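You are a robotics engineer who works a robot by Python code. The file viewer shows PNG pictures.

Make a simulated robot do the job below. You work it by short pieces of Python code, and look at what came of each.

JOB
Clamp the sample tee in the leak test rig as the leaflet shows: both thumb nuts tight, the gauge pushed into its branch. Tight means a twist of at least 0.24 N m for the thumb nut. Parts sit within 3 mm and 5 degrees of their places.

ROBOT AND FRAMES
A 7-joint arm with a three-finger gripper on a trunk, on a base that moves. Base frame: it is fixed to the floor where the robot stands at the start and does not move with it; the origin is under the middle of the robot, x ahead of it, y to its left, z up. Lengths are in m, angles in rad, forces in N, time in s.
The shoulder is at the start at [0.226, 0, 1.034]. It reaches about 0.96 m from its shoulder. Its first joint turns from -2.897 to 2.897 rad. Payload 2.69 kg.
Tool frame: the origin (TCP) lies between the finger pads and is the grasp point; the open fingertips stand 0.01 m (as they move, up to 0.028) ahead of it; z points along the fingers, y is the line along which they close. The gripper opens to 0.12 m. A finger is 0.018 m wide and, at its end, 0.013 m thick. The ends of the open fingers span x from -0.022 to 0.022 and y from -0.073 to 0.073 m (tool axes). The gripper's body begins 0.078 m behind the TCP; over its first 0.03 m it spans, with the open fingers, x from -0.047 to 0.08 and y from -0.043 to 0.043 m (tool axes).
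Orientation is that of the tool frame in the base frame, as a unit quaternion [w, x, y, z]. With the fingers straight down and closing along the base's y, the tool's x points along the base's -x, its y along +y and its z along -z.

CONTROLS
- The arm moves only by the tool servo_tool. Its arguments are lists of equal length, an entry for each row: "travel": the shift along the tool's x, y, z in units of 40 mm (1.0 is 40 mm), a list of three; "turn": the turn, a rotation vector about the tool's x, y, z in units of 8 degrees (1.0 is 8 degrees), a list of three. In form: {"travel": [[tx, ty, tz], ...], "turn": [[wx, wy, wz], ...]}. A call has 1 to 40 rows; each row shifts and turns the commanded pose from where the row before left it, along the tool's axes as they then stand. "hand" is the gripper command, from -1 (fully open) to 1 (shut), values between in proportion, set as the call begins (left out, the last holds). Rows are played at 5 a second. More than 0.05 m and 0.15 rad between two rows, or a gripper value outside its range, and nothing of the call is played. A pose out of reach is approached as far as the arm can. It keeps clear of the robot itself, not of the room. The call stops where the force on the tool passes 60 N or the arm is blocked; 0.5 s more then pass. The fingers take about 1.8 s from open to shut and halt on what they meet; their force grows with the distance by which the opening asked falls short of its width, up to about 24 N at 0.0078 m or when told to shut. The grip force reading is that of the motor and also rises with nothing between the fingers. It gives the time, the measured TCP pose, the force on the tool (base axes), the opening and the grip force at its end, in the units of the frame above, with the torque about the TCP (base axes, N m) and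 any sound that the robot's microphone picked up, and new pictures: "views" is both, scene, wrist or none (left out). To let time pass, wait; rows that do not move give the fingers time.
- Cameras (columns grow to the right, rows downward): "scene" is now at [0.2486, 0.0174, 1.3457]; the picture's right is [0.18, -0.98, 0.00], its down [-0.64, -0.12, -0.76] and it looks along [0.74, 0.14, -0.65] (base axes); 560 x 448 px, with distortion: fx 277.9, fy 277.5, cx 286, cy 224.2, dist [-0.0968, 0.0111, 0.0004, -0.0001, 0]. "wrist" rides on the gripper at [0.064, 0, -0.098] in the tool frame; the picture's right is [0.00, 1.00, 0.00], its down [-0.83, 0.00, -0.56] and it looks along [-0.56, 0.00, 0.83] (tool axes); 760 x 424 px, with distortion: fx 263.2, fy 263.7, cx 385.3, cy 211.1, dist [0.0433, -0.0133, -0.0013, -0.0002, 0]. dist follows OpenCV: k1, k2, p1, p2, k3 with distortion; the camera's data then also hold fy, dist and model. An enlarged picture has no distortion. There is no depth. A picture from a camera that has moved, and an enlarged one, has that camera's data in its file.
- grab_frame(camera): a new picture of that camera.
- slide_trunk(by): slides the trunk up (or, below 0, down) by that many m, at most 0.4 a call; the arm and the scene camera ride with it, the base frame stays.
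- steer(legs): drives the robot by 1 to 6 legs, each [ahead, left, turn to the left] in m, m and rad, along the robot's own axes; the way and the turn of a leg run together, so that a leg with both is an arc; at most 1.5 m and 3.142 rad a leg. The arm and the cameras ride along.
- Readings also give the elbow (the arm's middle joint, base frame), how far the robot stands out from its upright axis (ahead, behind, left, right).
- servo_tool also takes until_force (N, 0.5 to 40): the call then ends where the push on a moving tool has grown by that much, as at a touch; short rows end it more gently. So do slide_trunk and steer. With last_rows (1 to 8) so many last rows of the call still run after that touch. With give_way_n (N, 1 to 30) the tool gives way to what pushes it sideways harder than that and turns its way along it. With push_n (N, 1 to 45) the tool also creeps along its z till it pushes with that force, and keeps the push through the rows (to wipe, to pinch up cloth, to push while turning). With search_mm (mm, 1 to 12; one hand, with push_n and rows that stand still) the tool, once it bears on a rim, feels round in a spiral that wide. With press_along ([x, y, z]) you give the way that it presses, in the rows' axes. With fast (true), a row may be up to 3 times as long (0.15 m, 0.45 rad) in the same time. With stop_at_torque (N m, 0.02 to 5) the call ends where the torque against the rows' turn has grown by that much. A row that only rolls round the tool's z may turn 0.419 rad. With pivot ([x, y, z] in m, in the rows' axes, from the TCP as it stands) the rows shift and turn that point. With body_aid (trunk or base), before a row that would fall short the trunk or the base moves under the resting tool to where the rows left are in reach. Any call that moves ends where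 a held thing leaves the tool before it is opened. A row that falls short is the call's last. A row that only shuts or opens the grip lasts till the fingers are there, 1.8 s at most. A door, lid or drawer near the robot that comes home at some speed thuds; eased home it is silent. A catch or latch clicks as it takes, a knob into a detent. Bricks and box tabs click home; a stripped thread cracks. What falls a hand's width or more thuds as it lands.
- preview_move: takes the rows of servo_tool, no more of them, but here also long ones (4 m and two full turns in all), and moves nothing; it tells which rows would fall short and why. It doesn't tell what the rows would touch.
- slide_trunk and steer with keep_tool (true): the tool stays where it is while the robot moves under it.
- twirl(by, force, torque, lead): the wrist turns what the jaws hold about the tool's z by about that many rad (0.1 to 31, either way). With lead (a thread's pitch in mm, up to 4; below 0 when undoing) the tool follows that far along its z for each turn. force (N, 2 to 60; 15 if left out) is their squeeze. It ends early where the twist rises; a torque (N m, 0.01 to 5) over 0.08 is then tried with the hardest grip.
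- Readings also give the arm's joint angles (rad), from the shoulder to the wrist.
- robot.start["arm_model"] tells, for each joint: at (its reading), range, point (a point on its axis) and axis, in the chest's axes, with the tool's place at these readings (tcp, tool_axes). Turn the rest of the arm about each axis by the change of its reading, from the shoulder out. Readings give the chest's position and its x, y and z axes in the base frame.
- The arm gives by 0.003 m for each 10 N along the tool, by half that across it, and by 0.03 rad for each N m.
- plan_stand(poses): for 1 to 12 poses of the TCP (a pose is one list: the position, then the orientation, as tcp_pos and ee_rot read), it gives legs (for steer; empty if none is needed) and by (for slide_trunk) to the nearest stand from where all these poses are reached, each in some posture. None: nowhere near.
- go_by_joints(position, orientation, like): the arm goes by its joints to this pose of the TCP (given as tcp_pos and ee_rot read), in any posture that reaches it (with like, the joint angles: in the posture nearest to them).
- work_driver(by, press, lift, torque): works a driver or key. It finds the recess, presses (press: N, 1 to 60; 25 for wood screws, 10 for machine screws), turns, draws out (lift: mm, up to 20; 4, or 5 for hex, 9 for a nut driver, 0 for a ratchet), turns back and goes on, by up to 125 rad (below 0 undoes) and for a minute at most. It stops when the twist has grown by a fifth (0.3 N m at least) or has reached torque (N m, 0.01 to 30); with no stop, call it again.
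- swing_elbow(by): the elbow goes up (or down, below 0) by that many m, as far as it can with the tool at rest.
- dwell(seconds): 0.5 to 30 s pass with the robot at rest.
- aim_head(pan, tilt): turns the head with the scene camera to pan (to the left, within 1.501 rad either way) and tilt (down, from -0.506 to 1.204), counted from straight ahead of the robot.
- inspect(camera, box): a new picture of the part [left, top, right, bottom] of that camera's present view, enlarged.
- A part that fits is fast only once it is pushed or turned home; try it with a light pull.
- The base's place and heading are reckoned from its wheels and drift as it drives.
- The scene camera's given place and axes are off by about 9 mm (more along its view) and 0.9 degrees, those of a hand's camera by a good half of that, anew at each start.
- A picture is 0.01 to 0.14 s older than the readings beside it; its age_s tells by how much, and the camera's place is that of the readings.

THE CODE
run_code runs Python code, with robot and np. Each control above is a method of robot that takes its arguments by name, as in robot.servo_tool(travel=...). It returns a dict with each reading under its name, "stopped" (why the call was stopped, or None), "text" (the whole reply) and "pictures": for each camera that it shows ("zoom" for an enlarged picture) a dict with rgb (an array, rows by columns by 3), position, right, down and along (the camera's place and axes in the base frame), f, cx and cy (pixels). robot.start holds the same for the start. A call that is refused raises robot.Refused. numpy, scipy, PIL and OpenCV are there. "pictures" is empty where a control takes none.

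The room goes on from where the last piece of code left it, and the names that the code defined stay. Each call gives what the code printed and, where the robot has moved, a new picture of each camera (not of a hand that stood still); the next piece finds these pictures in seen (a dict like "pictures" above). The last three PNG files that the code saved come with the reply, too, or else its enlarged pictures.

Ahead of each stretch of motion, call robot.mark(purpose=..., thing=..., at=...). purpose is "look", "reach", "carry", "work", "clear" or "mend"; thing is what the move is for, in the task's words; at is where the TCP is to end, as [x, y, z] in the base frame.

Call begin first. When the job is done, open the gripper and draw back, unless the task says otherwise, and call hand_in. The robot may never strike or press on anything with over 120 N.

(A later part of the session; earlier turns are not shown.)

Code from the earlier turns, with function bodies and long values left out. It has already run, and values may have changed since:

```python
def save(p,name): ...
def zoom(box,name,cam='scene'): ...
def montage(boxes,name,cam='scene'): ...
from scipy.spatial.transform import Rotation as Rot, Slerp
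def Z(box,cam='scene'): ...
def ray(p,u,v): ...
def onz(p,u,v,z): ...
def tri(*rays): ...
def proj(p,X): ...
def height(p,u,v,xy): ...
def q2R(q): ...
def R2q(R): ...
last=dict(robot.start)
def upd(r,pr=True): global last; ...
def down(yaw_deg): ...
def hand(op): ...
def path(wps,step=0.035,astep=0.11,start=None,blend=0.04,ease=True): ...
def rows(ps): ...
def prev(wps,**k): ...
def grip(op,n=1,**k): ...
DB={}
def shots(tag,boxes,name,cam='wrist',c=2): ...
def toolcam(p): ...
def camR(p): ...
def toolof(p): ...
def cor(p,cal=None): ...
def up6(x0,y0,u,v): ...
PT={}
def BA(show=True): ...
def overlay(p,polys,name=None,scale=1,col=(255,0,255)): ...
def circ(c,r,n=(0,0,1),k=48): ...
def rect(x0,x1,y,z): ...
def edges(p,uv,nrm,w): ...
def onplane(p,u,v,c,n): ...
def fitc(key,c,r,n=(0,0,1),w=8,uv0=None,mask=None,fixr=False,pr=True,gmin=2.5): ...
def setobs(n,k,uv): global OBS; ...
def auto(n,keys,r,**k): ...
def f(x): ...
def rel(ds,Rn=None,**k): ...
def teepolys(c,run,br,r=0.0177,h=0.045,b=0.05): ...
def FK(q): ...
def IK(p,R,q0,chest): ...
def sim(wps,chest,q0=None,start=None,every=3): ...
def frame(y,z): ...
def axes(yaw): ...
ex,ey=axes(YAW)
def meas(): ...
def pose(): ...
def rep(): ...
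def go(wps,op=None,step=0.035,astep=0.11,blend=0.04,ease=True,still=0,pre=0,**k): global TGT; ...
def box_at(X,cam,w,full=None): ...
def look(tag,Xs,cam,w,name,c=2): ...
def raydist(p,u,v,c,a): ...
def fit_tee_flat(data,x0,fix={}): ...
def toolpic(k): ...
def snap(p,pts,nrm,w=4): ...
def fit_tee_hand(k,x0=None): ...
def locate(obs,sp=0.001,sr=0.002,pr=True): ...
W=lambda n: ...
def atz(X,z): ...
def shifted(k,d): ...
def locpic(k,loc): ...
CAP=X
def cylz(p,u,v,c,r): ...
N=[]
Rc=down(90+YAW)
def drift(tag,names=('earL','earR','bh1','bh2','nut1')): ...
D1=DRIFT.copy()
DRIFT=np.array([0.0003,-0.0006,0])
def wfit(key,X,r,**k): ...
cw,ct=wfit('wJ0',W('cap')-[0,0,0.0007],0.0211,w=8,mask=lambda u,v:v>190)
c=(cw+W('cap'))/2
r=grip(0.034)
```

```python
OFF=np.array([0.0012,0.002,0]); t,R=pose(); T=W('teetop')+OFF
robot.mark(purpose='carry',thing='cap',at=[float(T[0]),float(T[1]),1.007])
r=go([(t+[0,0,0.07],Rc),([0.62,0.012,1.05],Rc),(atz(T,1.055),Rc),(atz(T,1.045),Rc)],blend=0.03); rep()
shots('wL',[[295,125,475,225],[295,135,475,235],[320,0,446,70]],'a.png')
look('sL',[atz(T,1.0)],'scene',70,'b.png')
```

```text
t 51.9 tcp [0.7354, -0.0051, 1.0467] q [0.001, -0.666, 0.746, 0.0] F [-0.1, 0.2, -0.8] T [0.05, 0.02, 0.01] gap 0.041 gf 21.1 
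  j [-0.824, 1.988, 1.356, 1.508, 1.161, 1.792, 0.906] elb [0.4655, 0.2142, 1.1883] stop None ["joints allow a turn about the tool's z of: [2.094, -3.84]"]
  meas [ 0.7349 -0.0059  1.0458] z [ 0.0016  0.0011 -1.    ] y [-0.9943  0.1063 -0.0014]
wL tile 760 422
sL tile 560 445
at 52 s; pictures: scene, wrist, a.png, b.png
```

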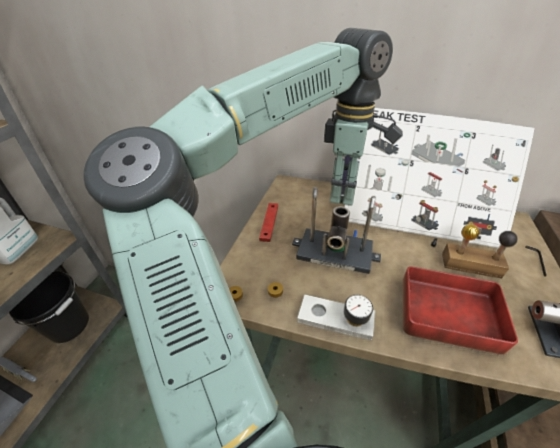

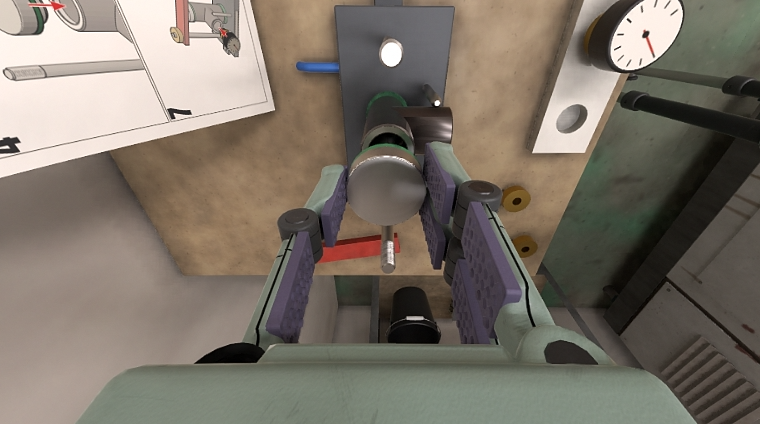

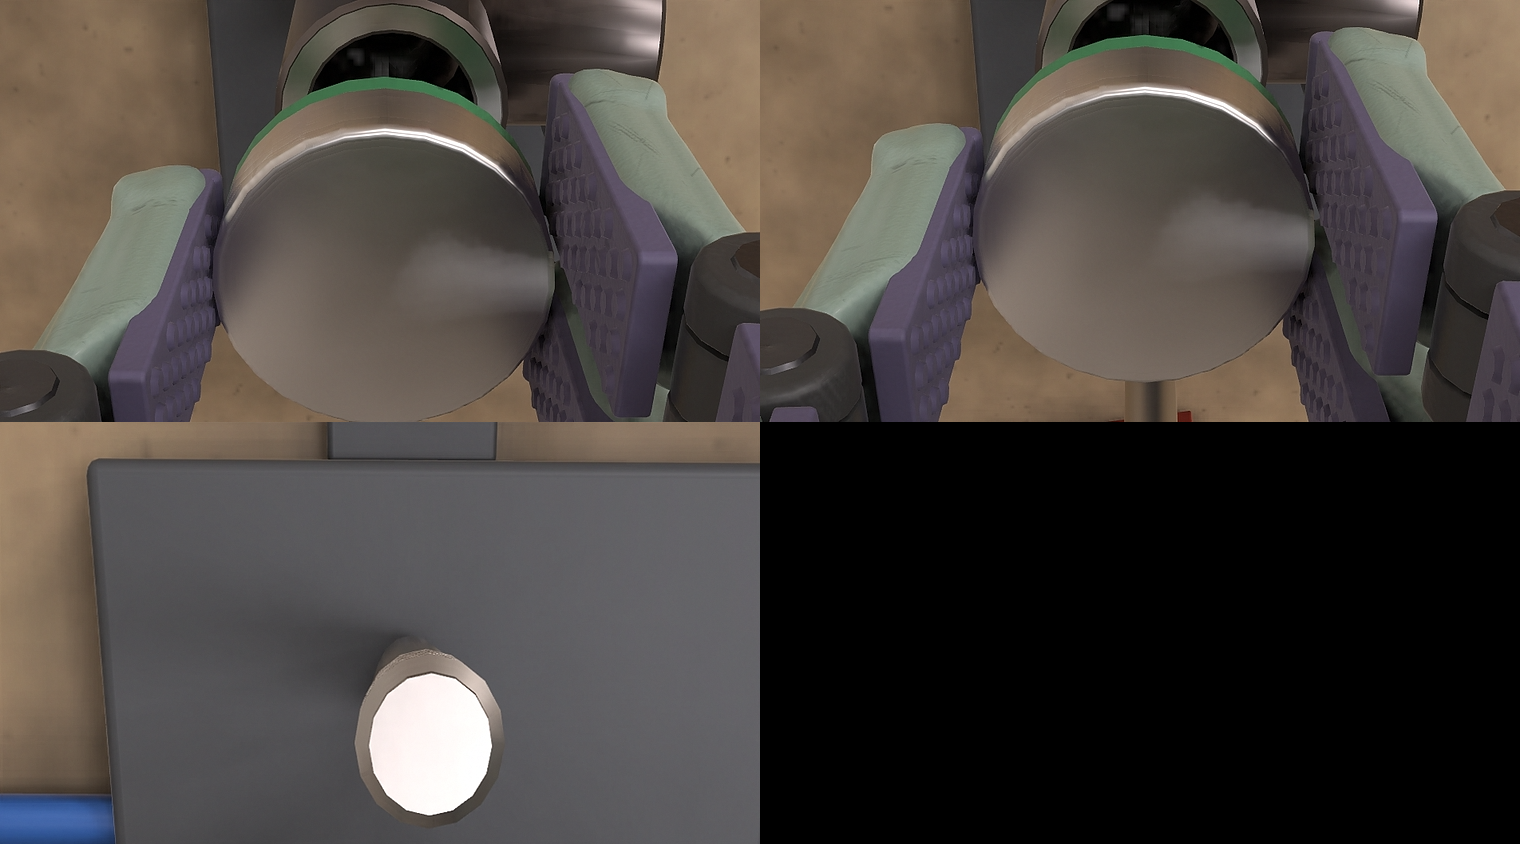

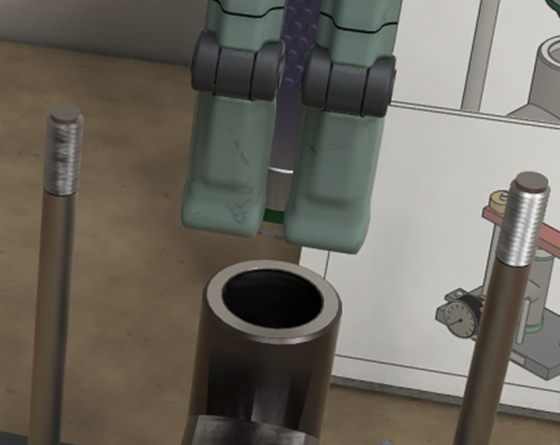

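```python
shots('wL2',[[325,225,451,295],[325,105,451,175]],'a.png')
_,_,uR=fitc('wL2',W('studR'),0.004,uv0=(431,321),w=8)
_,_,uL=fitc('wL20',W('studL'),0.004,uv0=(383,256),w=8)
t,R=locate([('wL2',W('studR'),uR),('wL20',W('studL'),uL)],sp=0.003)
def tfit(key,Xt,r,n=(0,0,1),**k):
    """circle fit in tool coordinates"""
    tc_,Rc_=toolof(DB[key]); c,rr,uv=fitc(key,tc_+Rc_@np.array(Xt),r,n=Rc_@np.array(n,float),pr=False,**k); ct=Rc_.T@(c-tc_); print(key,'tool',ct,'r %.4f'%rr,'uv',uv.round(1)); return ct
ct=tfit('wL1',[0,0,0.0165],0.0211,w=8,mask=lambda u,v:v>240)
tt=tfit('wL21',R.inv().apply(W('teetop')-t),0.0179,w=6,mask=lambda u,v:v<230,fixr=True)
print('cap world',t+R.apply(ct),'tee top',t+R.apply(tt),W('teetop'))
fitc('sL0',W('teetop'),0.0136,w=5)
```

```text
wL2 tile 760 422
wL2 c [ 0.7251 -0.0661  1.0264] r 0.0040 n 121 med 0.02 mm uv [429.9 323.5]
wL20 c [0.7377 0.0518 1.0264] r 0.0044 n 65 med 0.10 mm uv [380.7 260.4]
locate d mm [ 0.0893 -0.9666  1.3401] mrad [ 0.037  -0.0044  0.1736] res mm [-0.03 -0.02  0.03  0.02]
wL1 tool [-0.001   0.0003  0.0165] r 0.0211 uv [383.4 244.1]
wL21 tool [0.0006 0.0015 0.0706] r 0.0179 uv [377.4 282.2]
cap world [ 0.7345 -0.0055  1.0301] tee top [ 0.7333 -0.007   0.976 ] [ 0.7333 -0.0074  0.976 ]
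sL0 c [ 0.7336 -0.007   0.976 ] r 0.0138 n 121 med 0.01 mm uv [272.  297.6]
at 52 s; pictures: a.png
```

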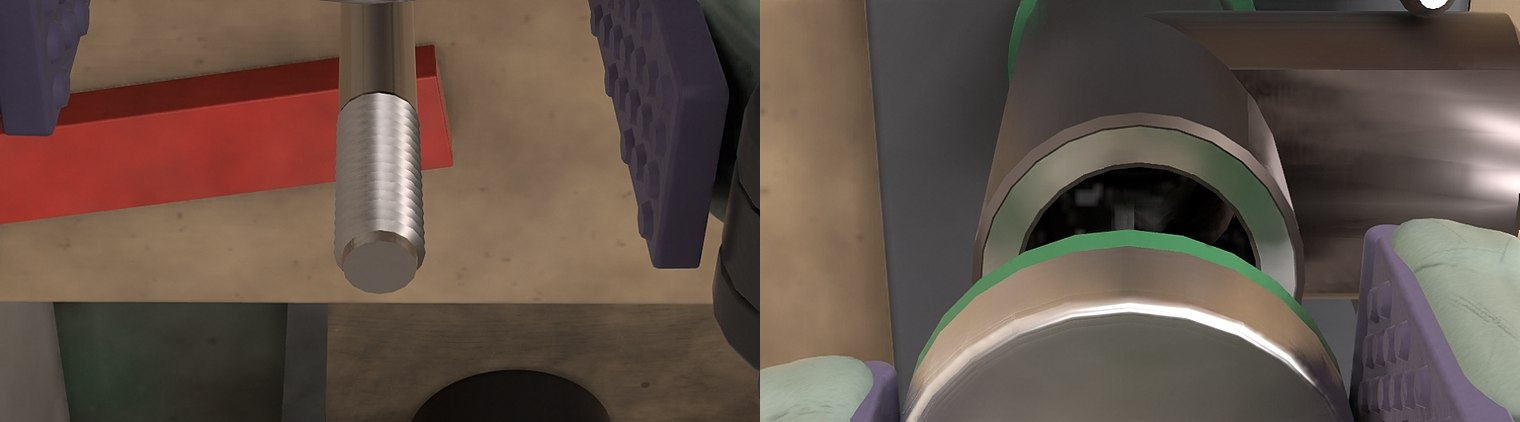

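```python
r=rel([[-0.0013,-0.0016,-0.015],[-0.0013,-0.0016,-0.044]],step=0.004,blend=0.003,ease=False,until_force=9); rep()
shots('wM',[[295,110,475,210]],'a.png')
look('sM',[atz(T,0.99)],'scene',60,'b.png')
```

```text
t 55.0 tcp [0.7321, -0.0065, 1.0075] q [0.001, -0.668, 0.744, 0.0] F [0.0, 1.3, 0.9] T [0.01, -0.06, 0.02] gap 0.041 gf 20.8 
  j [-0.843, 1.941, 1.389, 1.587, 1.197, 1.733, 0.874] elb [0.4639, 0.2267, 1.1675] stop stopped in row 12: the force on the tool changed by as much as was asked; the commanded pose now lies on the row's line, as far along as the tool got ["joints allow a turn about the tool's z of: [2.094, -3.84]", "stopped in row 12: the force on the tool changed by as much as was asked; the commanded pose now lies on the row's line, as far along as the tool got"]
  meas [ 0.7327 -0.0067  1.0076] z [ 0.003   0.0008 -1.    ] y [-0.9945  0.1045 -0.0029]
wM tile 760 422
sM tile 560 445
at 55 s; pictures: scene, wrist, a.png, b.png
```

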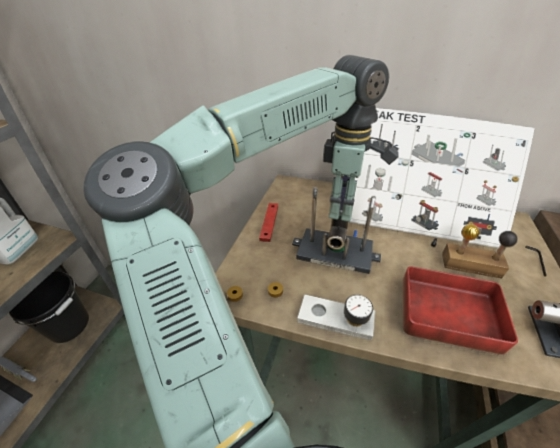

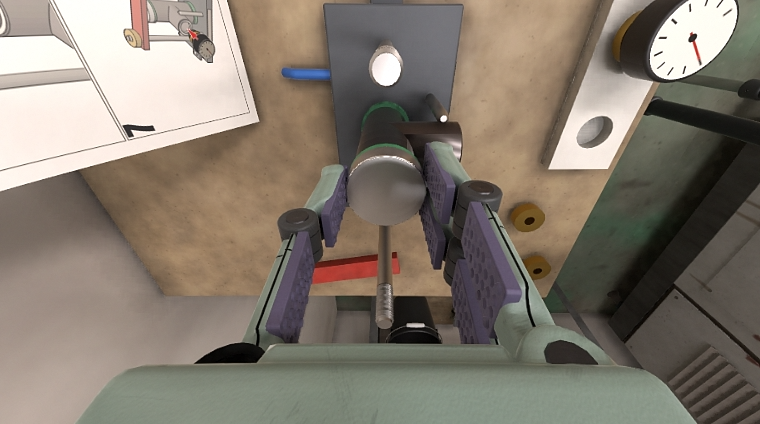

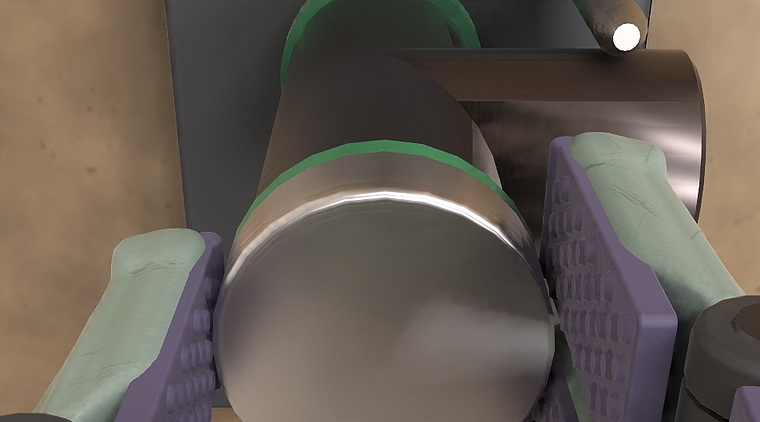

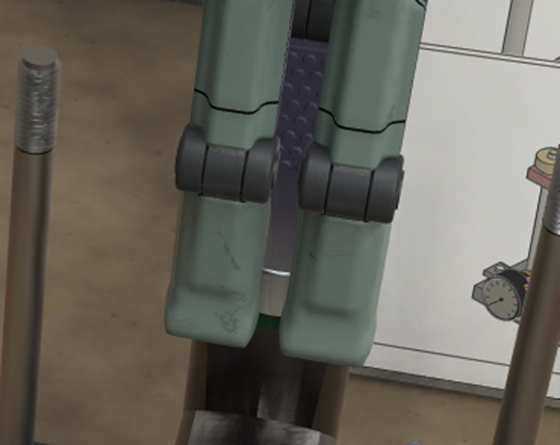

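```python
B=(W('bh1')+W('bh2'))/2; d=PT['bh2']-PT['bh1']; byaw=np.degrees(np.arctan2(d[1],d[0])); print(B,byaw)
t,R=pose(); Rb=down(byaw)
wps=[(atz(t,1.08),Rc),([0.795,0.13,1.07],down(25)),(atz(B,0.98),Rb),(atz(B,0.925),Rb)]
r=prev(wps,blend=0.03); sim(wps,np.array(last['chest position']),every=5)
if 'every row is in reach' in r['text']:
    robot.mark(purpose='clear',thing='cap',at=[float(t[0]),float(t[1]),1.08])
    r=grip(0.052)
    robot.mark(purpose='reach',thing='red clamp bar',at=[float(B[0]),float(B[1]),0.8895])
    r=go(wps,blend=0.03); rep()
    look('wN',[W('bh1'),W('bh2')],'wrist',150,'a.png')
    look('sN',[atz(T,0.98)],'scene',60,'b.png')
```

```text
[0.8097 0.1748 0.8688] 3.887285782814758
19 rows
every row is in reach
0 [ 0.733 -0.007  1.008] [-0.84  1.94  1.39  1.58  1.2   1.73  0.87] elb [0.46 0.23 1.17] err 0.00
5 [0.751 0.033 1.077] [-0.82  1.99  1.32  1.36  1.2   1.89  1.32] elb [0.46 0.21 1.19] err 0.00
10 [0.783 0.104 1.072] [-0.82  1.94  1.32  1.18  1.31  1.93  2.05] elb [0.47 0.22 1.17] err 0.00
15 [0.807 0.168 0.988] [-0.87  1.8   1.38  1.15  1.44  1.84  2.7 ] elb [0.47 0.24 1.12] err 0.00
17 [0.81  0.175 0.925] [-0.9   1.71  1.43  1.21  1.49  1.76  2.74] elb [0.46 0.26 1.09] err 0.00
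t 55.5 tcp [0.731, -0.0062, 1.0062] q [0.001, -0.668, 0.744, 0.0] F [-0.8, 0.8, -0.4] T [-0.02, -0.02, -0.01] gap 0.0517 gf 0.1 
  j [-0.845, 1.939, 1.391, 1.588, 1.199, 1.731, 0.874] elb [0.4639, 0.2267, 1.1675] stop None ['mean force: [0.22, 0.07, 0.48]', "joints allow a turn about the tool's z of: [2.094, -3.84]"]
t 59.7 tcp [0.8109, 0.1754, 0.9257] q [-0.002, -0.034, 0.999, 0.001] F [-0.2, 1.0, 0.0] T [-0.03, -0.01, -0.01] gap 0.0517 gf 0.1 
  j [-0.897, 1.707, 1.419, 1.204, 1.496, 1.765, 2.749] elb [0.4646, 0.2533, 1.0898] stop None ["joints allow a turn about the tool's z of: [0.175, -5.76]"]
  meas [0.8104 0.1748 0.9259] z [-0.0043  0.0019 -1.    ] y [-0.0727  0.9974  0.0022]
wN tile 760 422
sN tile 560 445
at 60 s; pictures: scene, wrist, a.png, b.png
```

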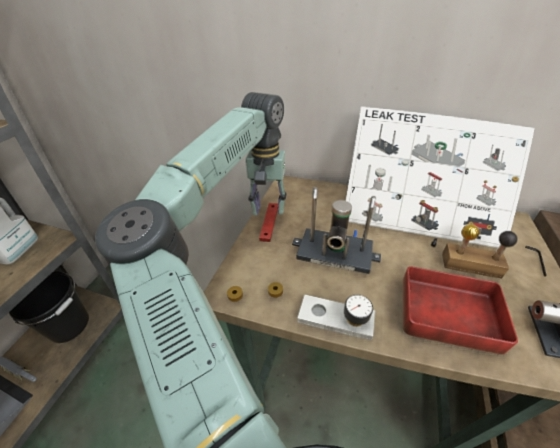

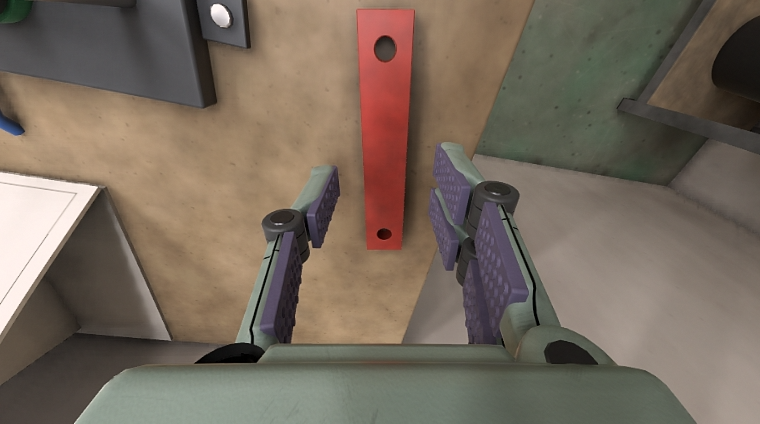

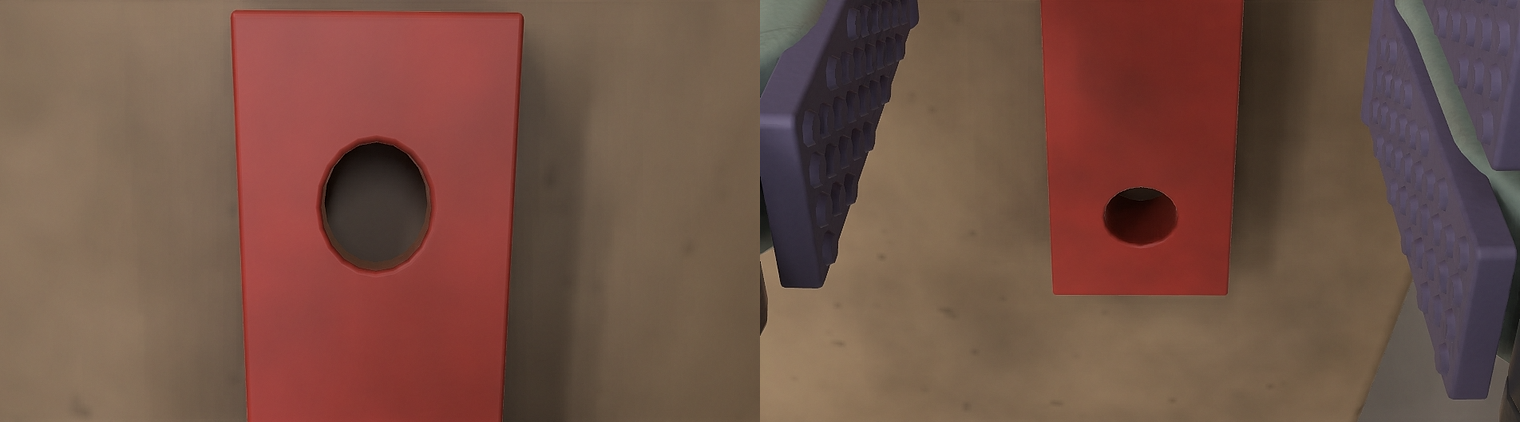

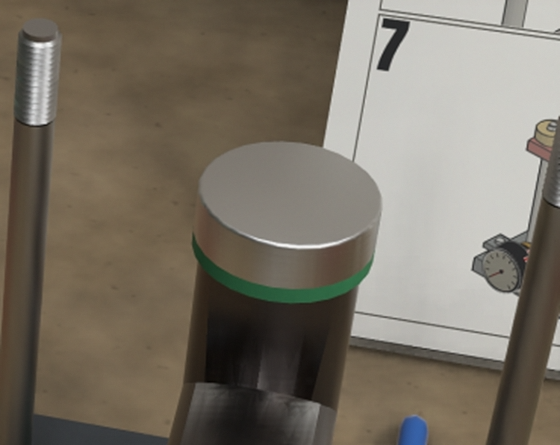

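```python
a,_=wfit('wN0',W('bh1'),0.0056,w=10); b,_=wfit('wN1',W('bh2'),0.0056,w=8)
c=(a+b)/2; yw=np.degrees(np.arctan2((b-a)[1],(b-a)[0])); print(c,yw,np.linalg.norm(a-b))
fitc('sN0',atz(W('teetop'),0.990),0.0208,w=6)
assert np.linalg.norm((c-B)[:2])<0.003 and abs(yw-byaw)<1
r=go([(atz(c,0.8895),down(yw))],step=0.018); rep(); r=grip(0.0); rep()
t,R=pose()
look('wO',[t+R.apply([0.06,0,0.021]),t+R.apply([-0.06,0,0.021])],'wrist',150,'a.png')
```

```text
wN0 world [0.7495 0.1703 0.8688] tool [ 0.0605 -0.0004  0.0567] r 0.0057 uv [375.3 209.6]
wN1 world [0.8699 0.1782 0.8687] tool [-0.0601 -0.0008  0.0565] r 0.0056 uv [380.2 216.3]
[0.8097 0.1742 0.8688] 3.7701593065431362 0.12065502543406934
sN0 c [ 0.735  -0.0072  0.99  ] r 0.0209 n 116 med 0.11 mm uv [290.2 192.7]
t 60.9 tcp [0.8105, 0.1757, 0.891] q [-0.002, -0.034, 0.999, 0.001] F [0.2, 0.9, 0.2] T [0.0, 0.01, -0.03] gap 0.0517 gf 0.0 
  j [-0.908, 1.662, 1.45, 1.239, 1.524, 1.716, 2.733] elb [0.4646, 0.2608, 1.0744] stop None ["joints allow a turn about the tool's z of: [0.175, -5.76]"]
  meas [0.811  0.1737 0.89  ] z [-0.003   0.0015 -1.    ] y [-0.0724  0.9974  0.0017]
t 61.8 tcp [0.8104, 0.1759, 0.8909] q [-0.001, -0.029, 1.0, 0.001] F [-0.2, 1.0, 0.5] T [-0.03, 0.21, -0.01] gap 0.028 gf 23.8 
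  j [-0.908, 1.662, 1.45, 1.239, 1.524, 1.716, 2.742] elb [0.4646, 0.2608, 1.0744] stop None ['mean force: [-0.09, 0.27, -0.07]', "joints allow a turn about the tool's z of: [0.175, -5.76]"]
  meas [0.8102 0.1746 0.8905] z [-0.0022  0.0016 -1.    ] y [-0.0637  0.998   0.0017]
wO tile 760 422
at 62 s; pictures: scene, wrist, a.png
```

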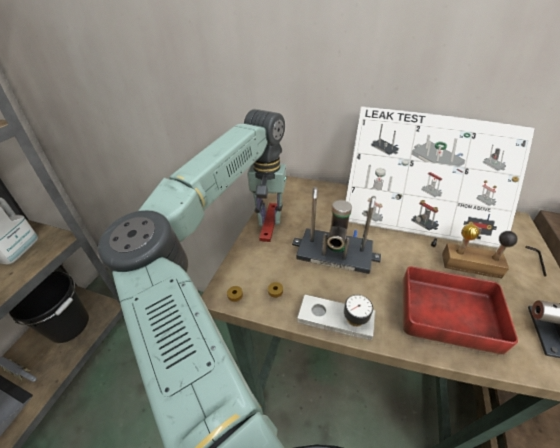

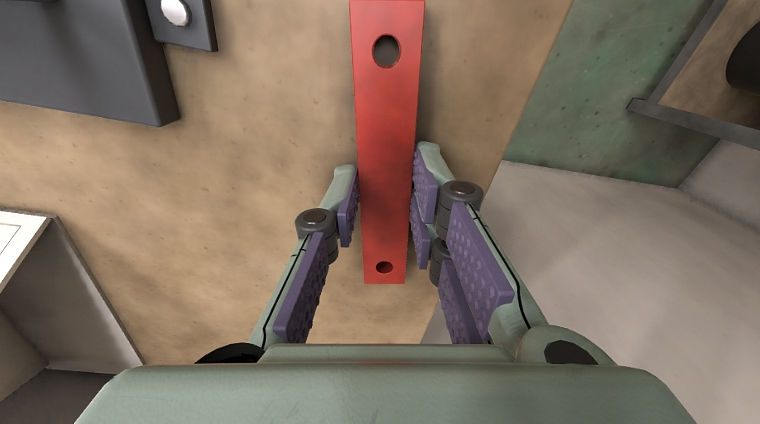

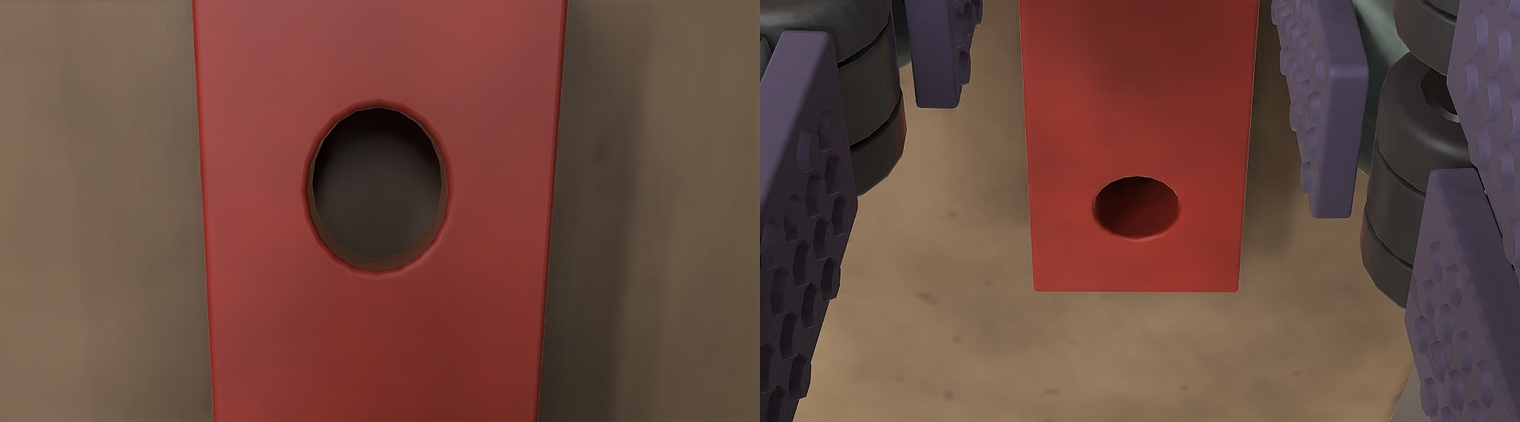

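```python
t,R=pose(); MID=(W('studL')+W('studR'))/2+[0.0002,0.0005,0]
wps=[(t+[0,0,0.04],R),([0.785,0.165,1.08],down(45)),(atz(MID+ex*0.025,1.085),Rc)]
r=prev(wps,blend=0.03); sim(wps,np.array(last['chest position']),every=5)
if 'every row is in reach' in r['text']:
    robot.mark(purpose='carry',thing='red clamp bar',at=[float(MID[0]),float(MID[1]),1.022])
    r=go(wps,blend=0.03); rep(); t,R=pose()
    look('wP',[t+R.apply([0.06,0.01,0.021]),t+R.apply([-0.05,0.01,0.021])],'wrist',170,'a.png')
    look('sP',[atz(MID,1.04)],'scene',110,'b.png')
```

```text
16 rows
every row is in reach
0 [0.81  0.175 0.891] [-0.91  1.66  1.45  1.24  1.52  1.72  2.74] elb [0.46 0.26 1.07] err 0.00
5 [0.796 0.169 1.017] [-0.88  1.84  1.35  1.15  1.4   1.88  2.33] elb [0.46 0.24 1.14] err 0.00
10 [0.775 0.103 1.082] [-0.84  1.96  1.32  1.19  1.28  1.93  1.65] elb [0.46 0.22 1.18] err 0.00
14 [ 0.758 -0.009  1.085] [-0.73  2.02  1.35  1.32  1.17  1.87  0.97] elb [0.48 0.19 1.2 ] err 0.00
t 65.5 tcp [0.7573, -0.0085, 1.0842] q [0.002, -0.667, 0.745, -0.002] F [-0.8, 0.7, -4.4] T [-0.02, -0.01, 0.02] gap 0.028 gf 24.2 
  j [-0.74, 2.046, 1.375, 1.33, 1.143, 1.847, 0.983] elb [0.4765, 0.1893, 1.2024] stop None ["joints allow a turn about the tool's z of: [2.094, -4.014]"]
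  meas [ 0.7574 -0.0089  1.0839] z [ 0.0052 -0.0012 -1.    ] y [-0.9945  0.1048 -0.0053]
wP tile 760 422
sP tile 560 445
at 65 s; pictures: scene, wrist, a.png, b.png
```

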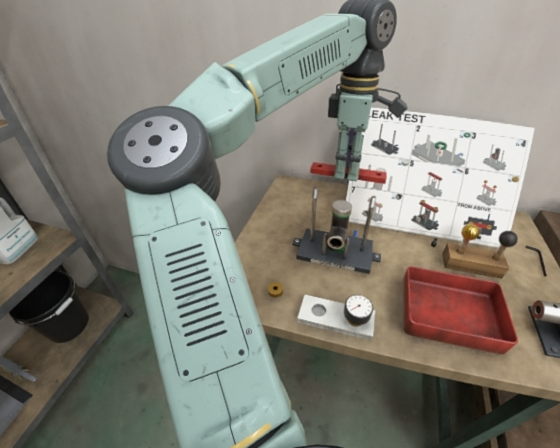

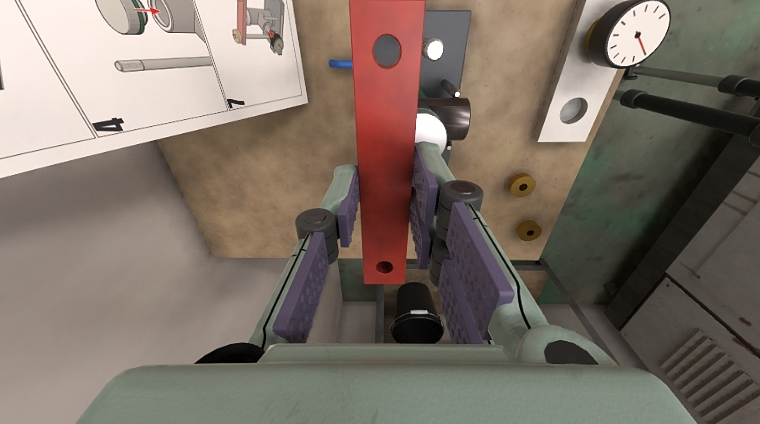

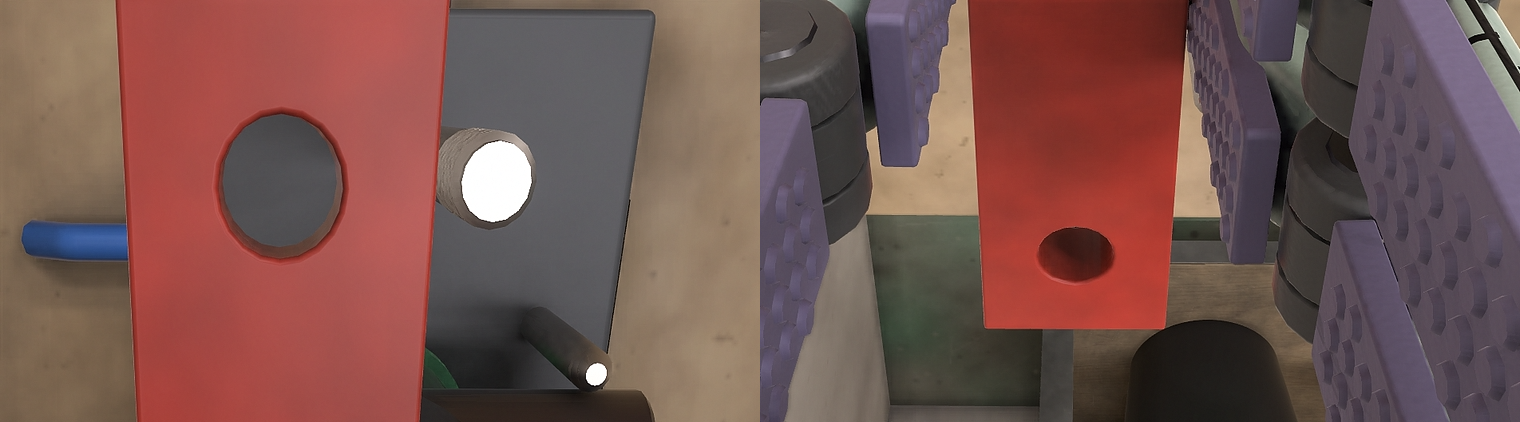

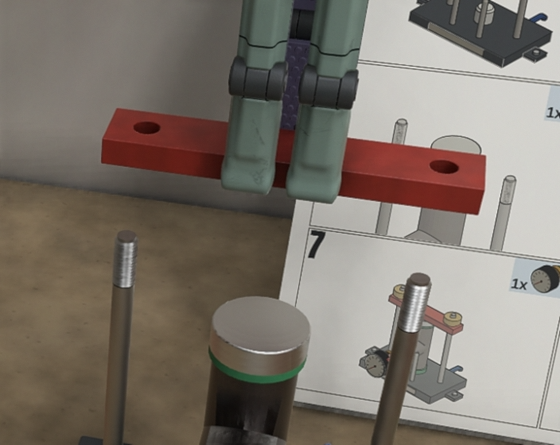

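```python
look('wP2',[W('nut1'),W('nut2'),W('gauge'),W('pinL')],'wrist',126,'a.png')
_,_,uR=fitc('wP0',W('studR'),0.004,uv0=(496,181),w=5)
_,_,u1=fitc('wP20',W('nut1'),0.0053,w=8); _,_,u2=fitc('wP21',W('nut2'),0.0053,w=8)
t,R=locate([('wP0',W('studR'),uR),('wP0',W('pinR'),(596,374)),('wP20',W('nut1'),u1),('wP21',W('nut2'),u2)],sp=0.002,sr=0.003)
h1=tfit('wP0',[0.06,0,0.021],0.0057,w=8); h2=tfit('wP1',[-0.06,0,0.021],0.0056,w=8); print(np.linalg.norm(h1-h2))
tfit('wO0',[0.06,0,0.021],0.0057,w=8); tfit('wO1',[-0.06,0,0.021],0.0056,w=8)
H1=t+R.apply(h1); H2=t+R.apply(h2); print(H1,H2,'yaw',np.degrees(np.arctan2(-(H2-H1)[0],(H2-H1)[1])))
look('sP2',[H1,H2,W('studR'),W('studL')],'scene',47,'b.png')
a,_,_=fitc('sP20',H1,0.0056,w=8); b,_,_=fitc('sP21',H2,0.0056,w=8); print(a-H1,b-H2,'yaw',np.degrees(np.arctan2(-(b-a)[0],(b-a)[1])))
a,_,_=fitc('sP22',W('studR'),0.004,w=3); b,_,_=fitc('sP23',W('studL'),0.004,w=3); print(a-W('studR'),b-W('studL'),'yaw',np.degrees(np.arctan2(-(b-a)[0],(b-a)[1])))
```

```text
wP2 tile 760 422
wP0 c [ 0.7254 -0.0662  1.0264] r 0.0040 n 121 med 0.03 mm uv [496.1 181.7]
wP20 c [0.5862 0.1107 0.873 ] r 0.0053 n 121 med 0.00 mm uv [378.5 212.9]
wP21 c [0.5619 0.1905 0.873 ] r 0.0053 n 121 med 0.00 mm uv [379.1 210.4]
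locate d mm [ 0.0444 -0.2245 -0.9278] mrad [-1.0768  0.5366  2.1714] res mm [-0.08 -0.02  0.03  0.08  0.04  0.01  0.01 -0.09]
wP0 tool [0.0612 0.0002 0.021 ] r 0.0057 uv [279.  189.3]
wP1 tool [-0.0598 -0.0003  0.021 ] r 0.0057 uv [315.5 254.7]
0.12098351658798817
wO0 tool [0.0607 0.0003 0.021 ] r 0.0056 uv [377.  199.4]
wO1 tool [-0.0598 -0.0004  0.021 ] r 0.0057 uv [376.1 207.7]
[ 0.7511 -0.0699  1.0627] [0.7641 0.0504 1.0625] yaw -6.186886045424762
sP2 tile 560 445
sP20 c [ 0.7528 -0.0702  1.0627] r 0.0056 n 121 med 0.05 mm uv [275.2 217.2]
sP21 c [0.7662 0.0497 1.0625] r 0.0056 n 121 med 0.08 mm uv [287.7 219.8]
[ 0.0017 -0.0003  0.    ] [ 0.0021 -0.0007  0.    ] yaw -6.36084661525387
sP22 c [ 0.7264 -0.0663  1.0264] r 0.0040 n 116 med 0.01 mm uv [270.2 224.3]
sP23 c [0.7389 0.0533 1.0264] r 0.0040 n 116 med 0.04 mm uv [276.3 224.8]
[0.0002 0.0002 0.    ] [-0.0001  0.0001  0.    ] yaw -5.966175448484555
at 65 s; pictures: a.png, b.png
```

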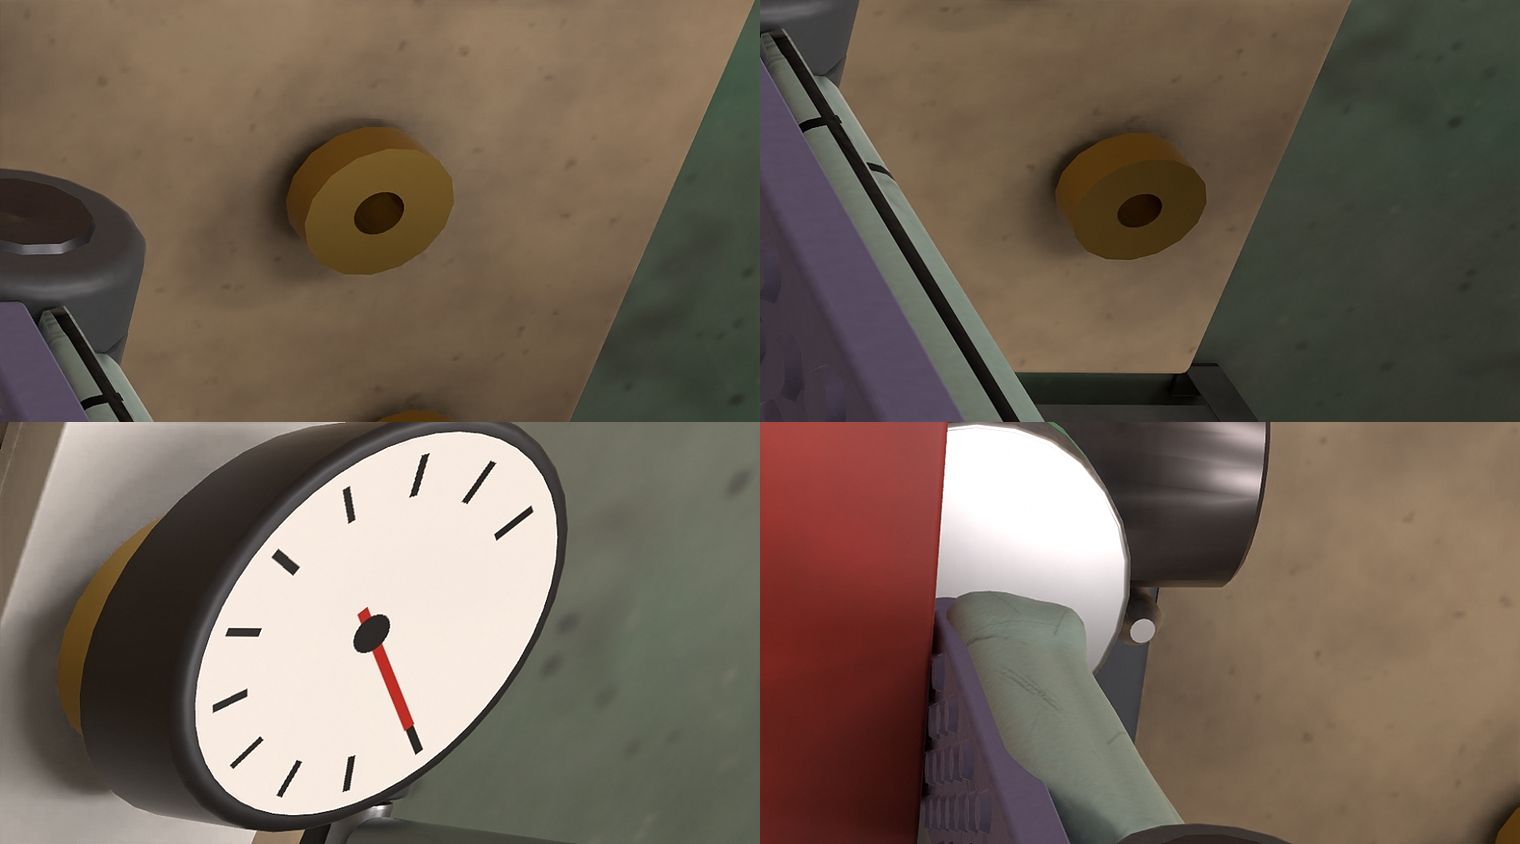

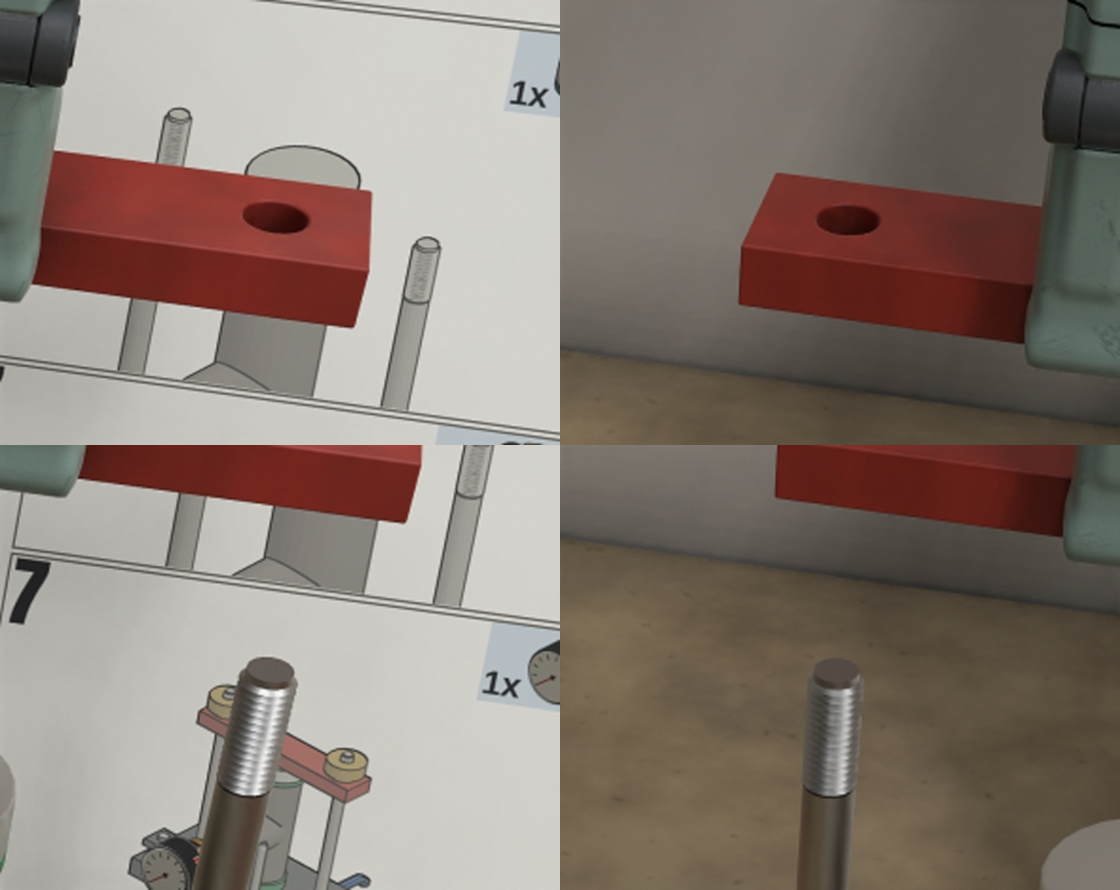

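```python
t0,R0=pose()
r=go([(t0+[-0.025,0.0034,-0.012],Rot.from_rotvec([0,0.002,np.radians(0.22)])*R0),(t0+[-0.025,0.0034,-0.021],None)],step=0.015,blend=0.008); rep(); t,R=pose()
def barcheck(tag):
    t,R=pose()
    look(tag,[t+R.apply([0.06,0.0,0.021]),W('nut1'),W('nut2'),W('pinR')],'wrist',126,'a.png')
    _,_,uR=fitc(tag+'0',W('studR'),0.004,w=12,fixr=True)
    _,_,u1=fitc(tag+'1',W('nut1'),0.0053,w=10); _,_,u2=fitc(tag+'2',W('nut2'),0.0053,w=10)
    t,R=locate([(tag+'0',W('studR'),uR),(tag+'1',W('nut1'),u1),(tag+'2',W('nut2'),u2)],sp=0.002,sr=0.003)
    H1=t+R.apply(h1+[0,0,.01]); H2=t+R.apply(h2+[0.0006,0,.01]); print('hole-stud mm',(H1-W('studR'))*1000,(H2-W('studL'))*1000,'z axis',R.apply([0,0,1]))
    look('s'+tag,[atz(MID,1.02)],'scene',110,'b.png')
barcheck('wQ')
```

```text
t 66.9 tcp [0.7325, -0.0047, 1.0616] q [-0.002, -0.67, 0.742, 0.0] F [-0.2, -0.5, -4.8] T [0.05, 0.01, 0.0] gap 0.028 gf 24.1 
  j [-0.822, 2.023, 1.353, 1.478, 1.126, 1.806, 0.911] elb [0.4605, 0.2113, 1.198] stop None ["joints allow a turn about the tool's z of: [2.094, -3.84]"]
  meas [ 0.7329 -0.006   1.0626] z [-0.0025 -0.0031 -1.    ] y [-0.9953  0.0963  0.0022]
wQ tile 760 422
wQ0 c [ 0.7263 -0.0668  1.0264] r 0.0040 n 121 med 0.03 mm uv [383.1 171.7]
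wQ1 c [0.5866 0.1109 0.873 ] r 0.0053 n 121 med 0.00 mm uv [381.  210.9]
wQ2 c [0.5622 0.1912 0.873 ] r 0.0053 n 121 med 0.00 mm uv [379.  211.6]
locate d mm [-0.5324 -0.7818  0.0613] mrad [-2.3127  2.8061  5.8306] res mm [-0.17  0.1   0.11  0.01  0.07 -0.13]
hole-stud mm [-0.1278 -0.9785  6.0748] [-0.97   -0.8539  5.616 ] z axis [-0.0038 -0.0035 -1.    ]
swQ tile 560 445
at 67 s; pictures: scene, wrist, a.png, b.png
```

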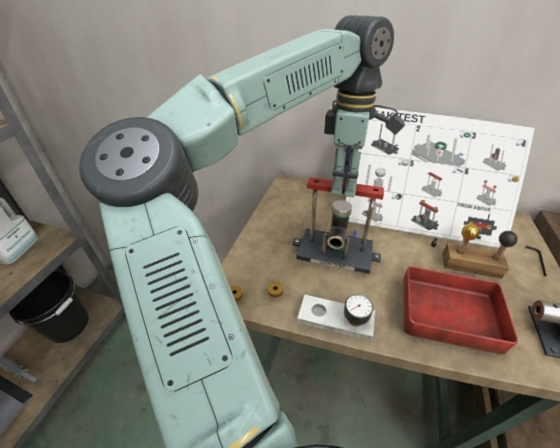

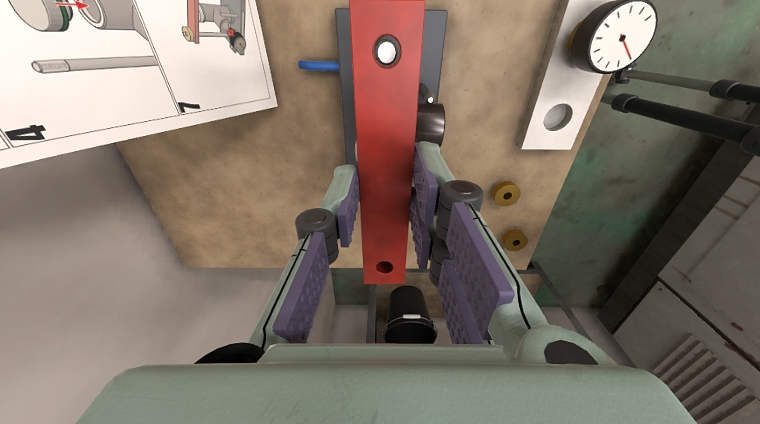

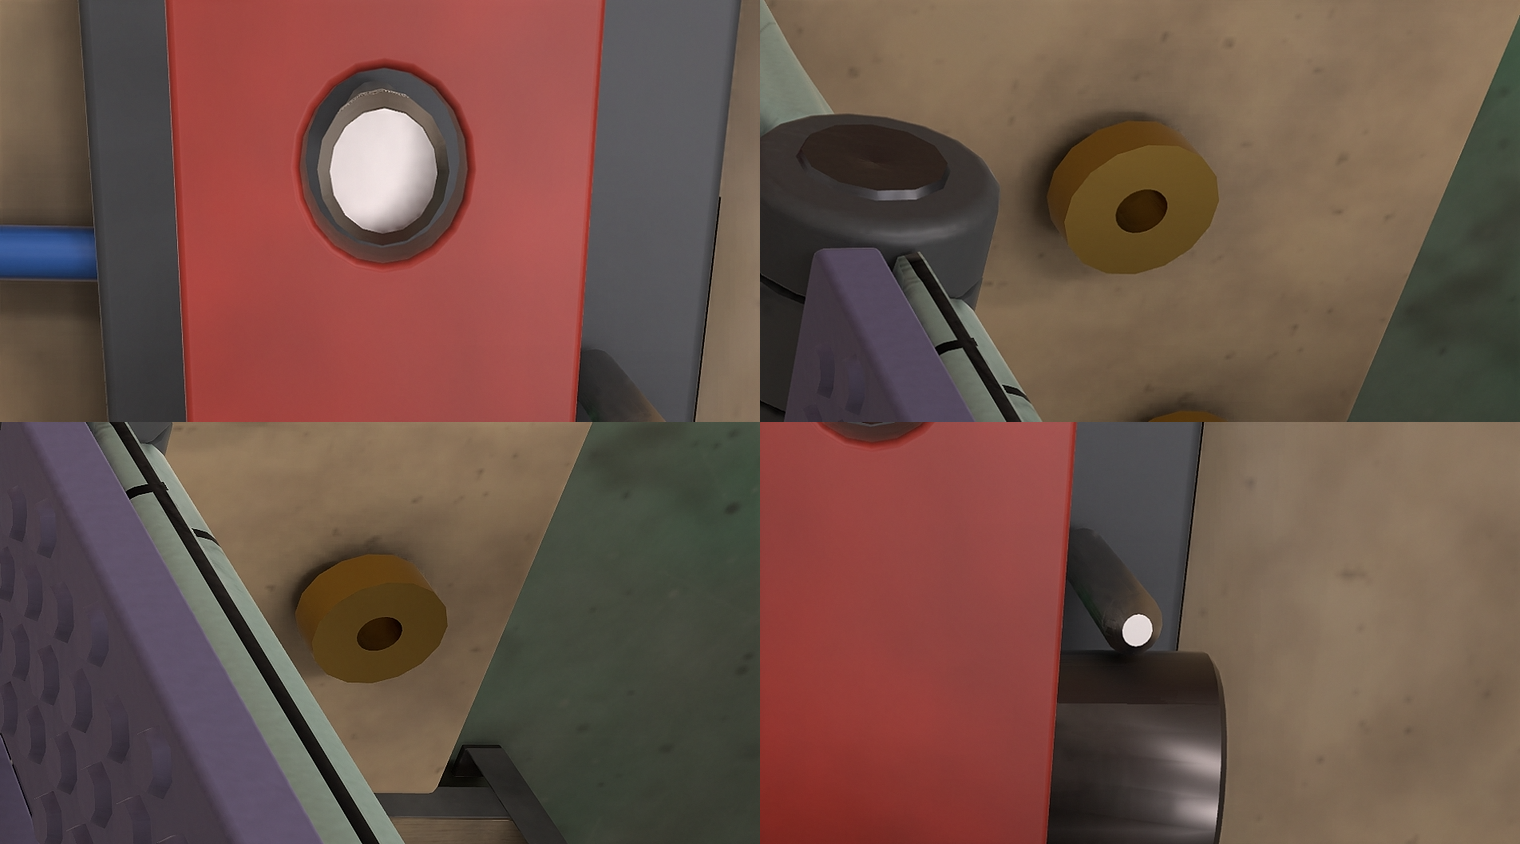

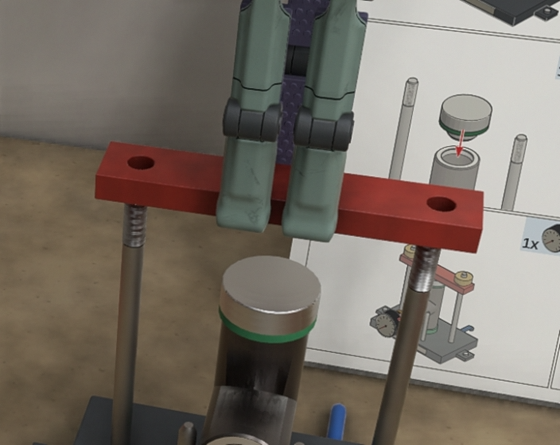

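```python
t0,R0=pose()
r=go([(t0+[0.0005,0.0007,-0.004],Rot.from_rotvec([0.001,-0.001,np.radians(-0.25)])*R0),(t0+[0.0005,0.0007,-0.047],None)],step=0.003,blend=0.002,ease=False,until_force=11); rep(); t,R=pose()
look('wR',[t+R.apply([0.06,0.0,0.021]),t+R.apply([-0.06,0.0,0.011])],'wrist',126,'a.png')
look('sR',[atz(MID,1.0)],'scene',110,'b.png')
```

```text
t 70.8 tcp [0.7342, -0.0045, 1.0242] q [-0.001, -0.667, 0.745, 0.0] F [0.2, 0.6, -2.1] T [-0.01, -0.06, 0.04] gap 0.028 gf 24.5 
  j [-0.84, 1.972, 1.384, 1.548, 1.164, 1.751, 0.897] elb [0.4612, 0.2226, 1.1834] stop stopped in row 16: the force on the tool changed by as much as was asked; the commanded pose now lies on the row's line, as far along as the tool got ["joints allow a turn about the tool's z of: [2.094, -3.84]", "stopped in row 16: the force on the tool changed by as much as was asked; the commanded pose now lies on the row's line, as far along as the tool got"]
  meas [ 0.7337 -0.0052  1.0241] z [-0.0015 -0.002  -1.    ] y [-0.9944  0.1053  0.0012]
wR tile 760 422
sR tile 560 445
at 71 s; pictures: scene, wrist, a.png, b.png
```

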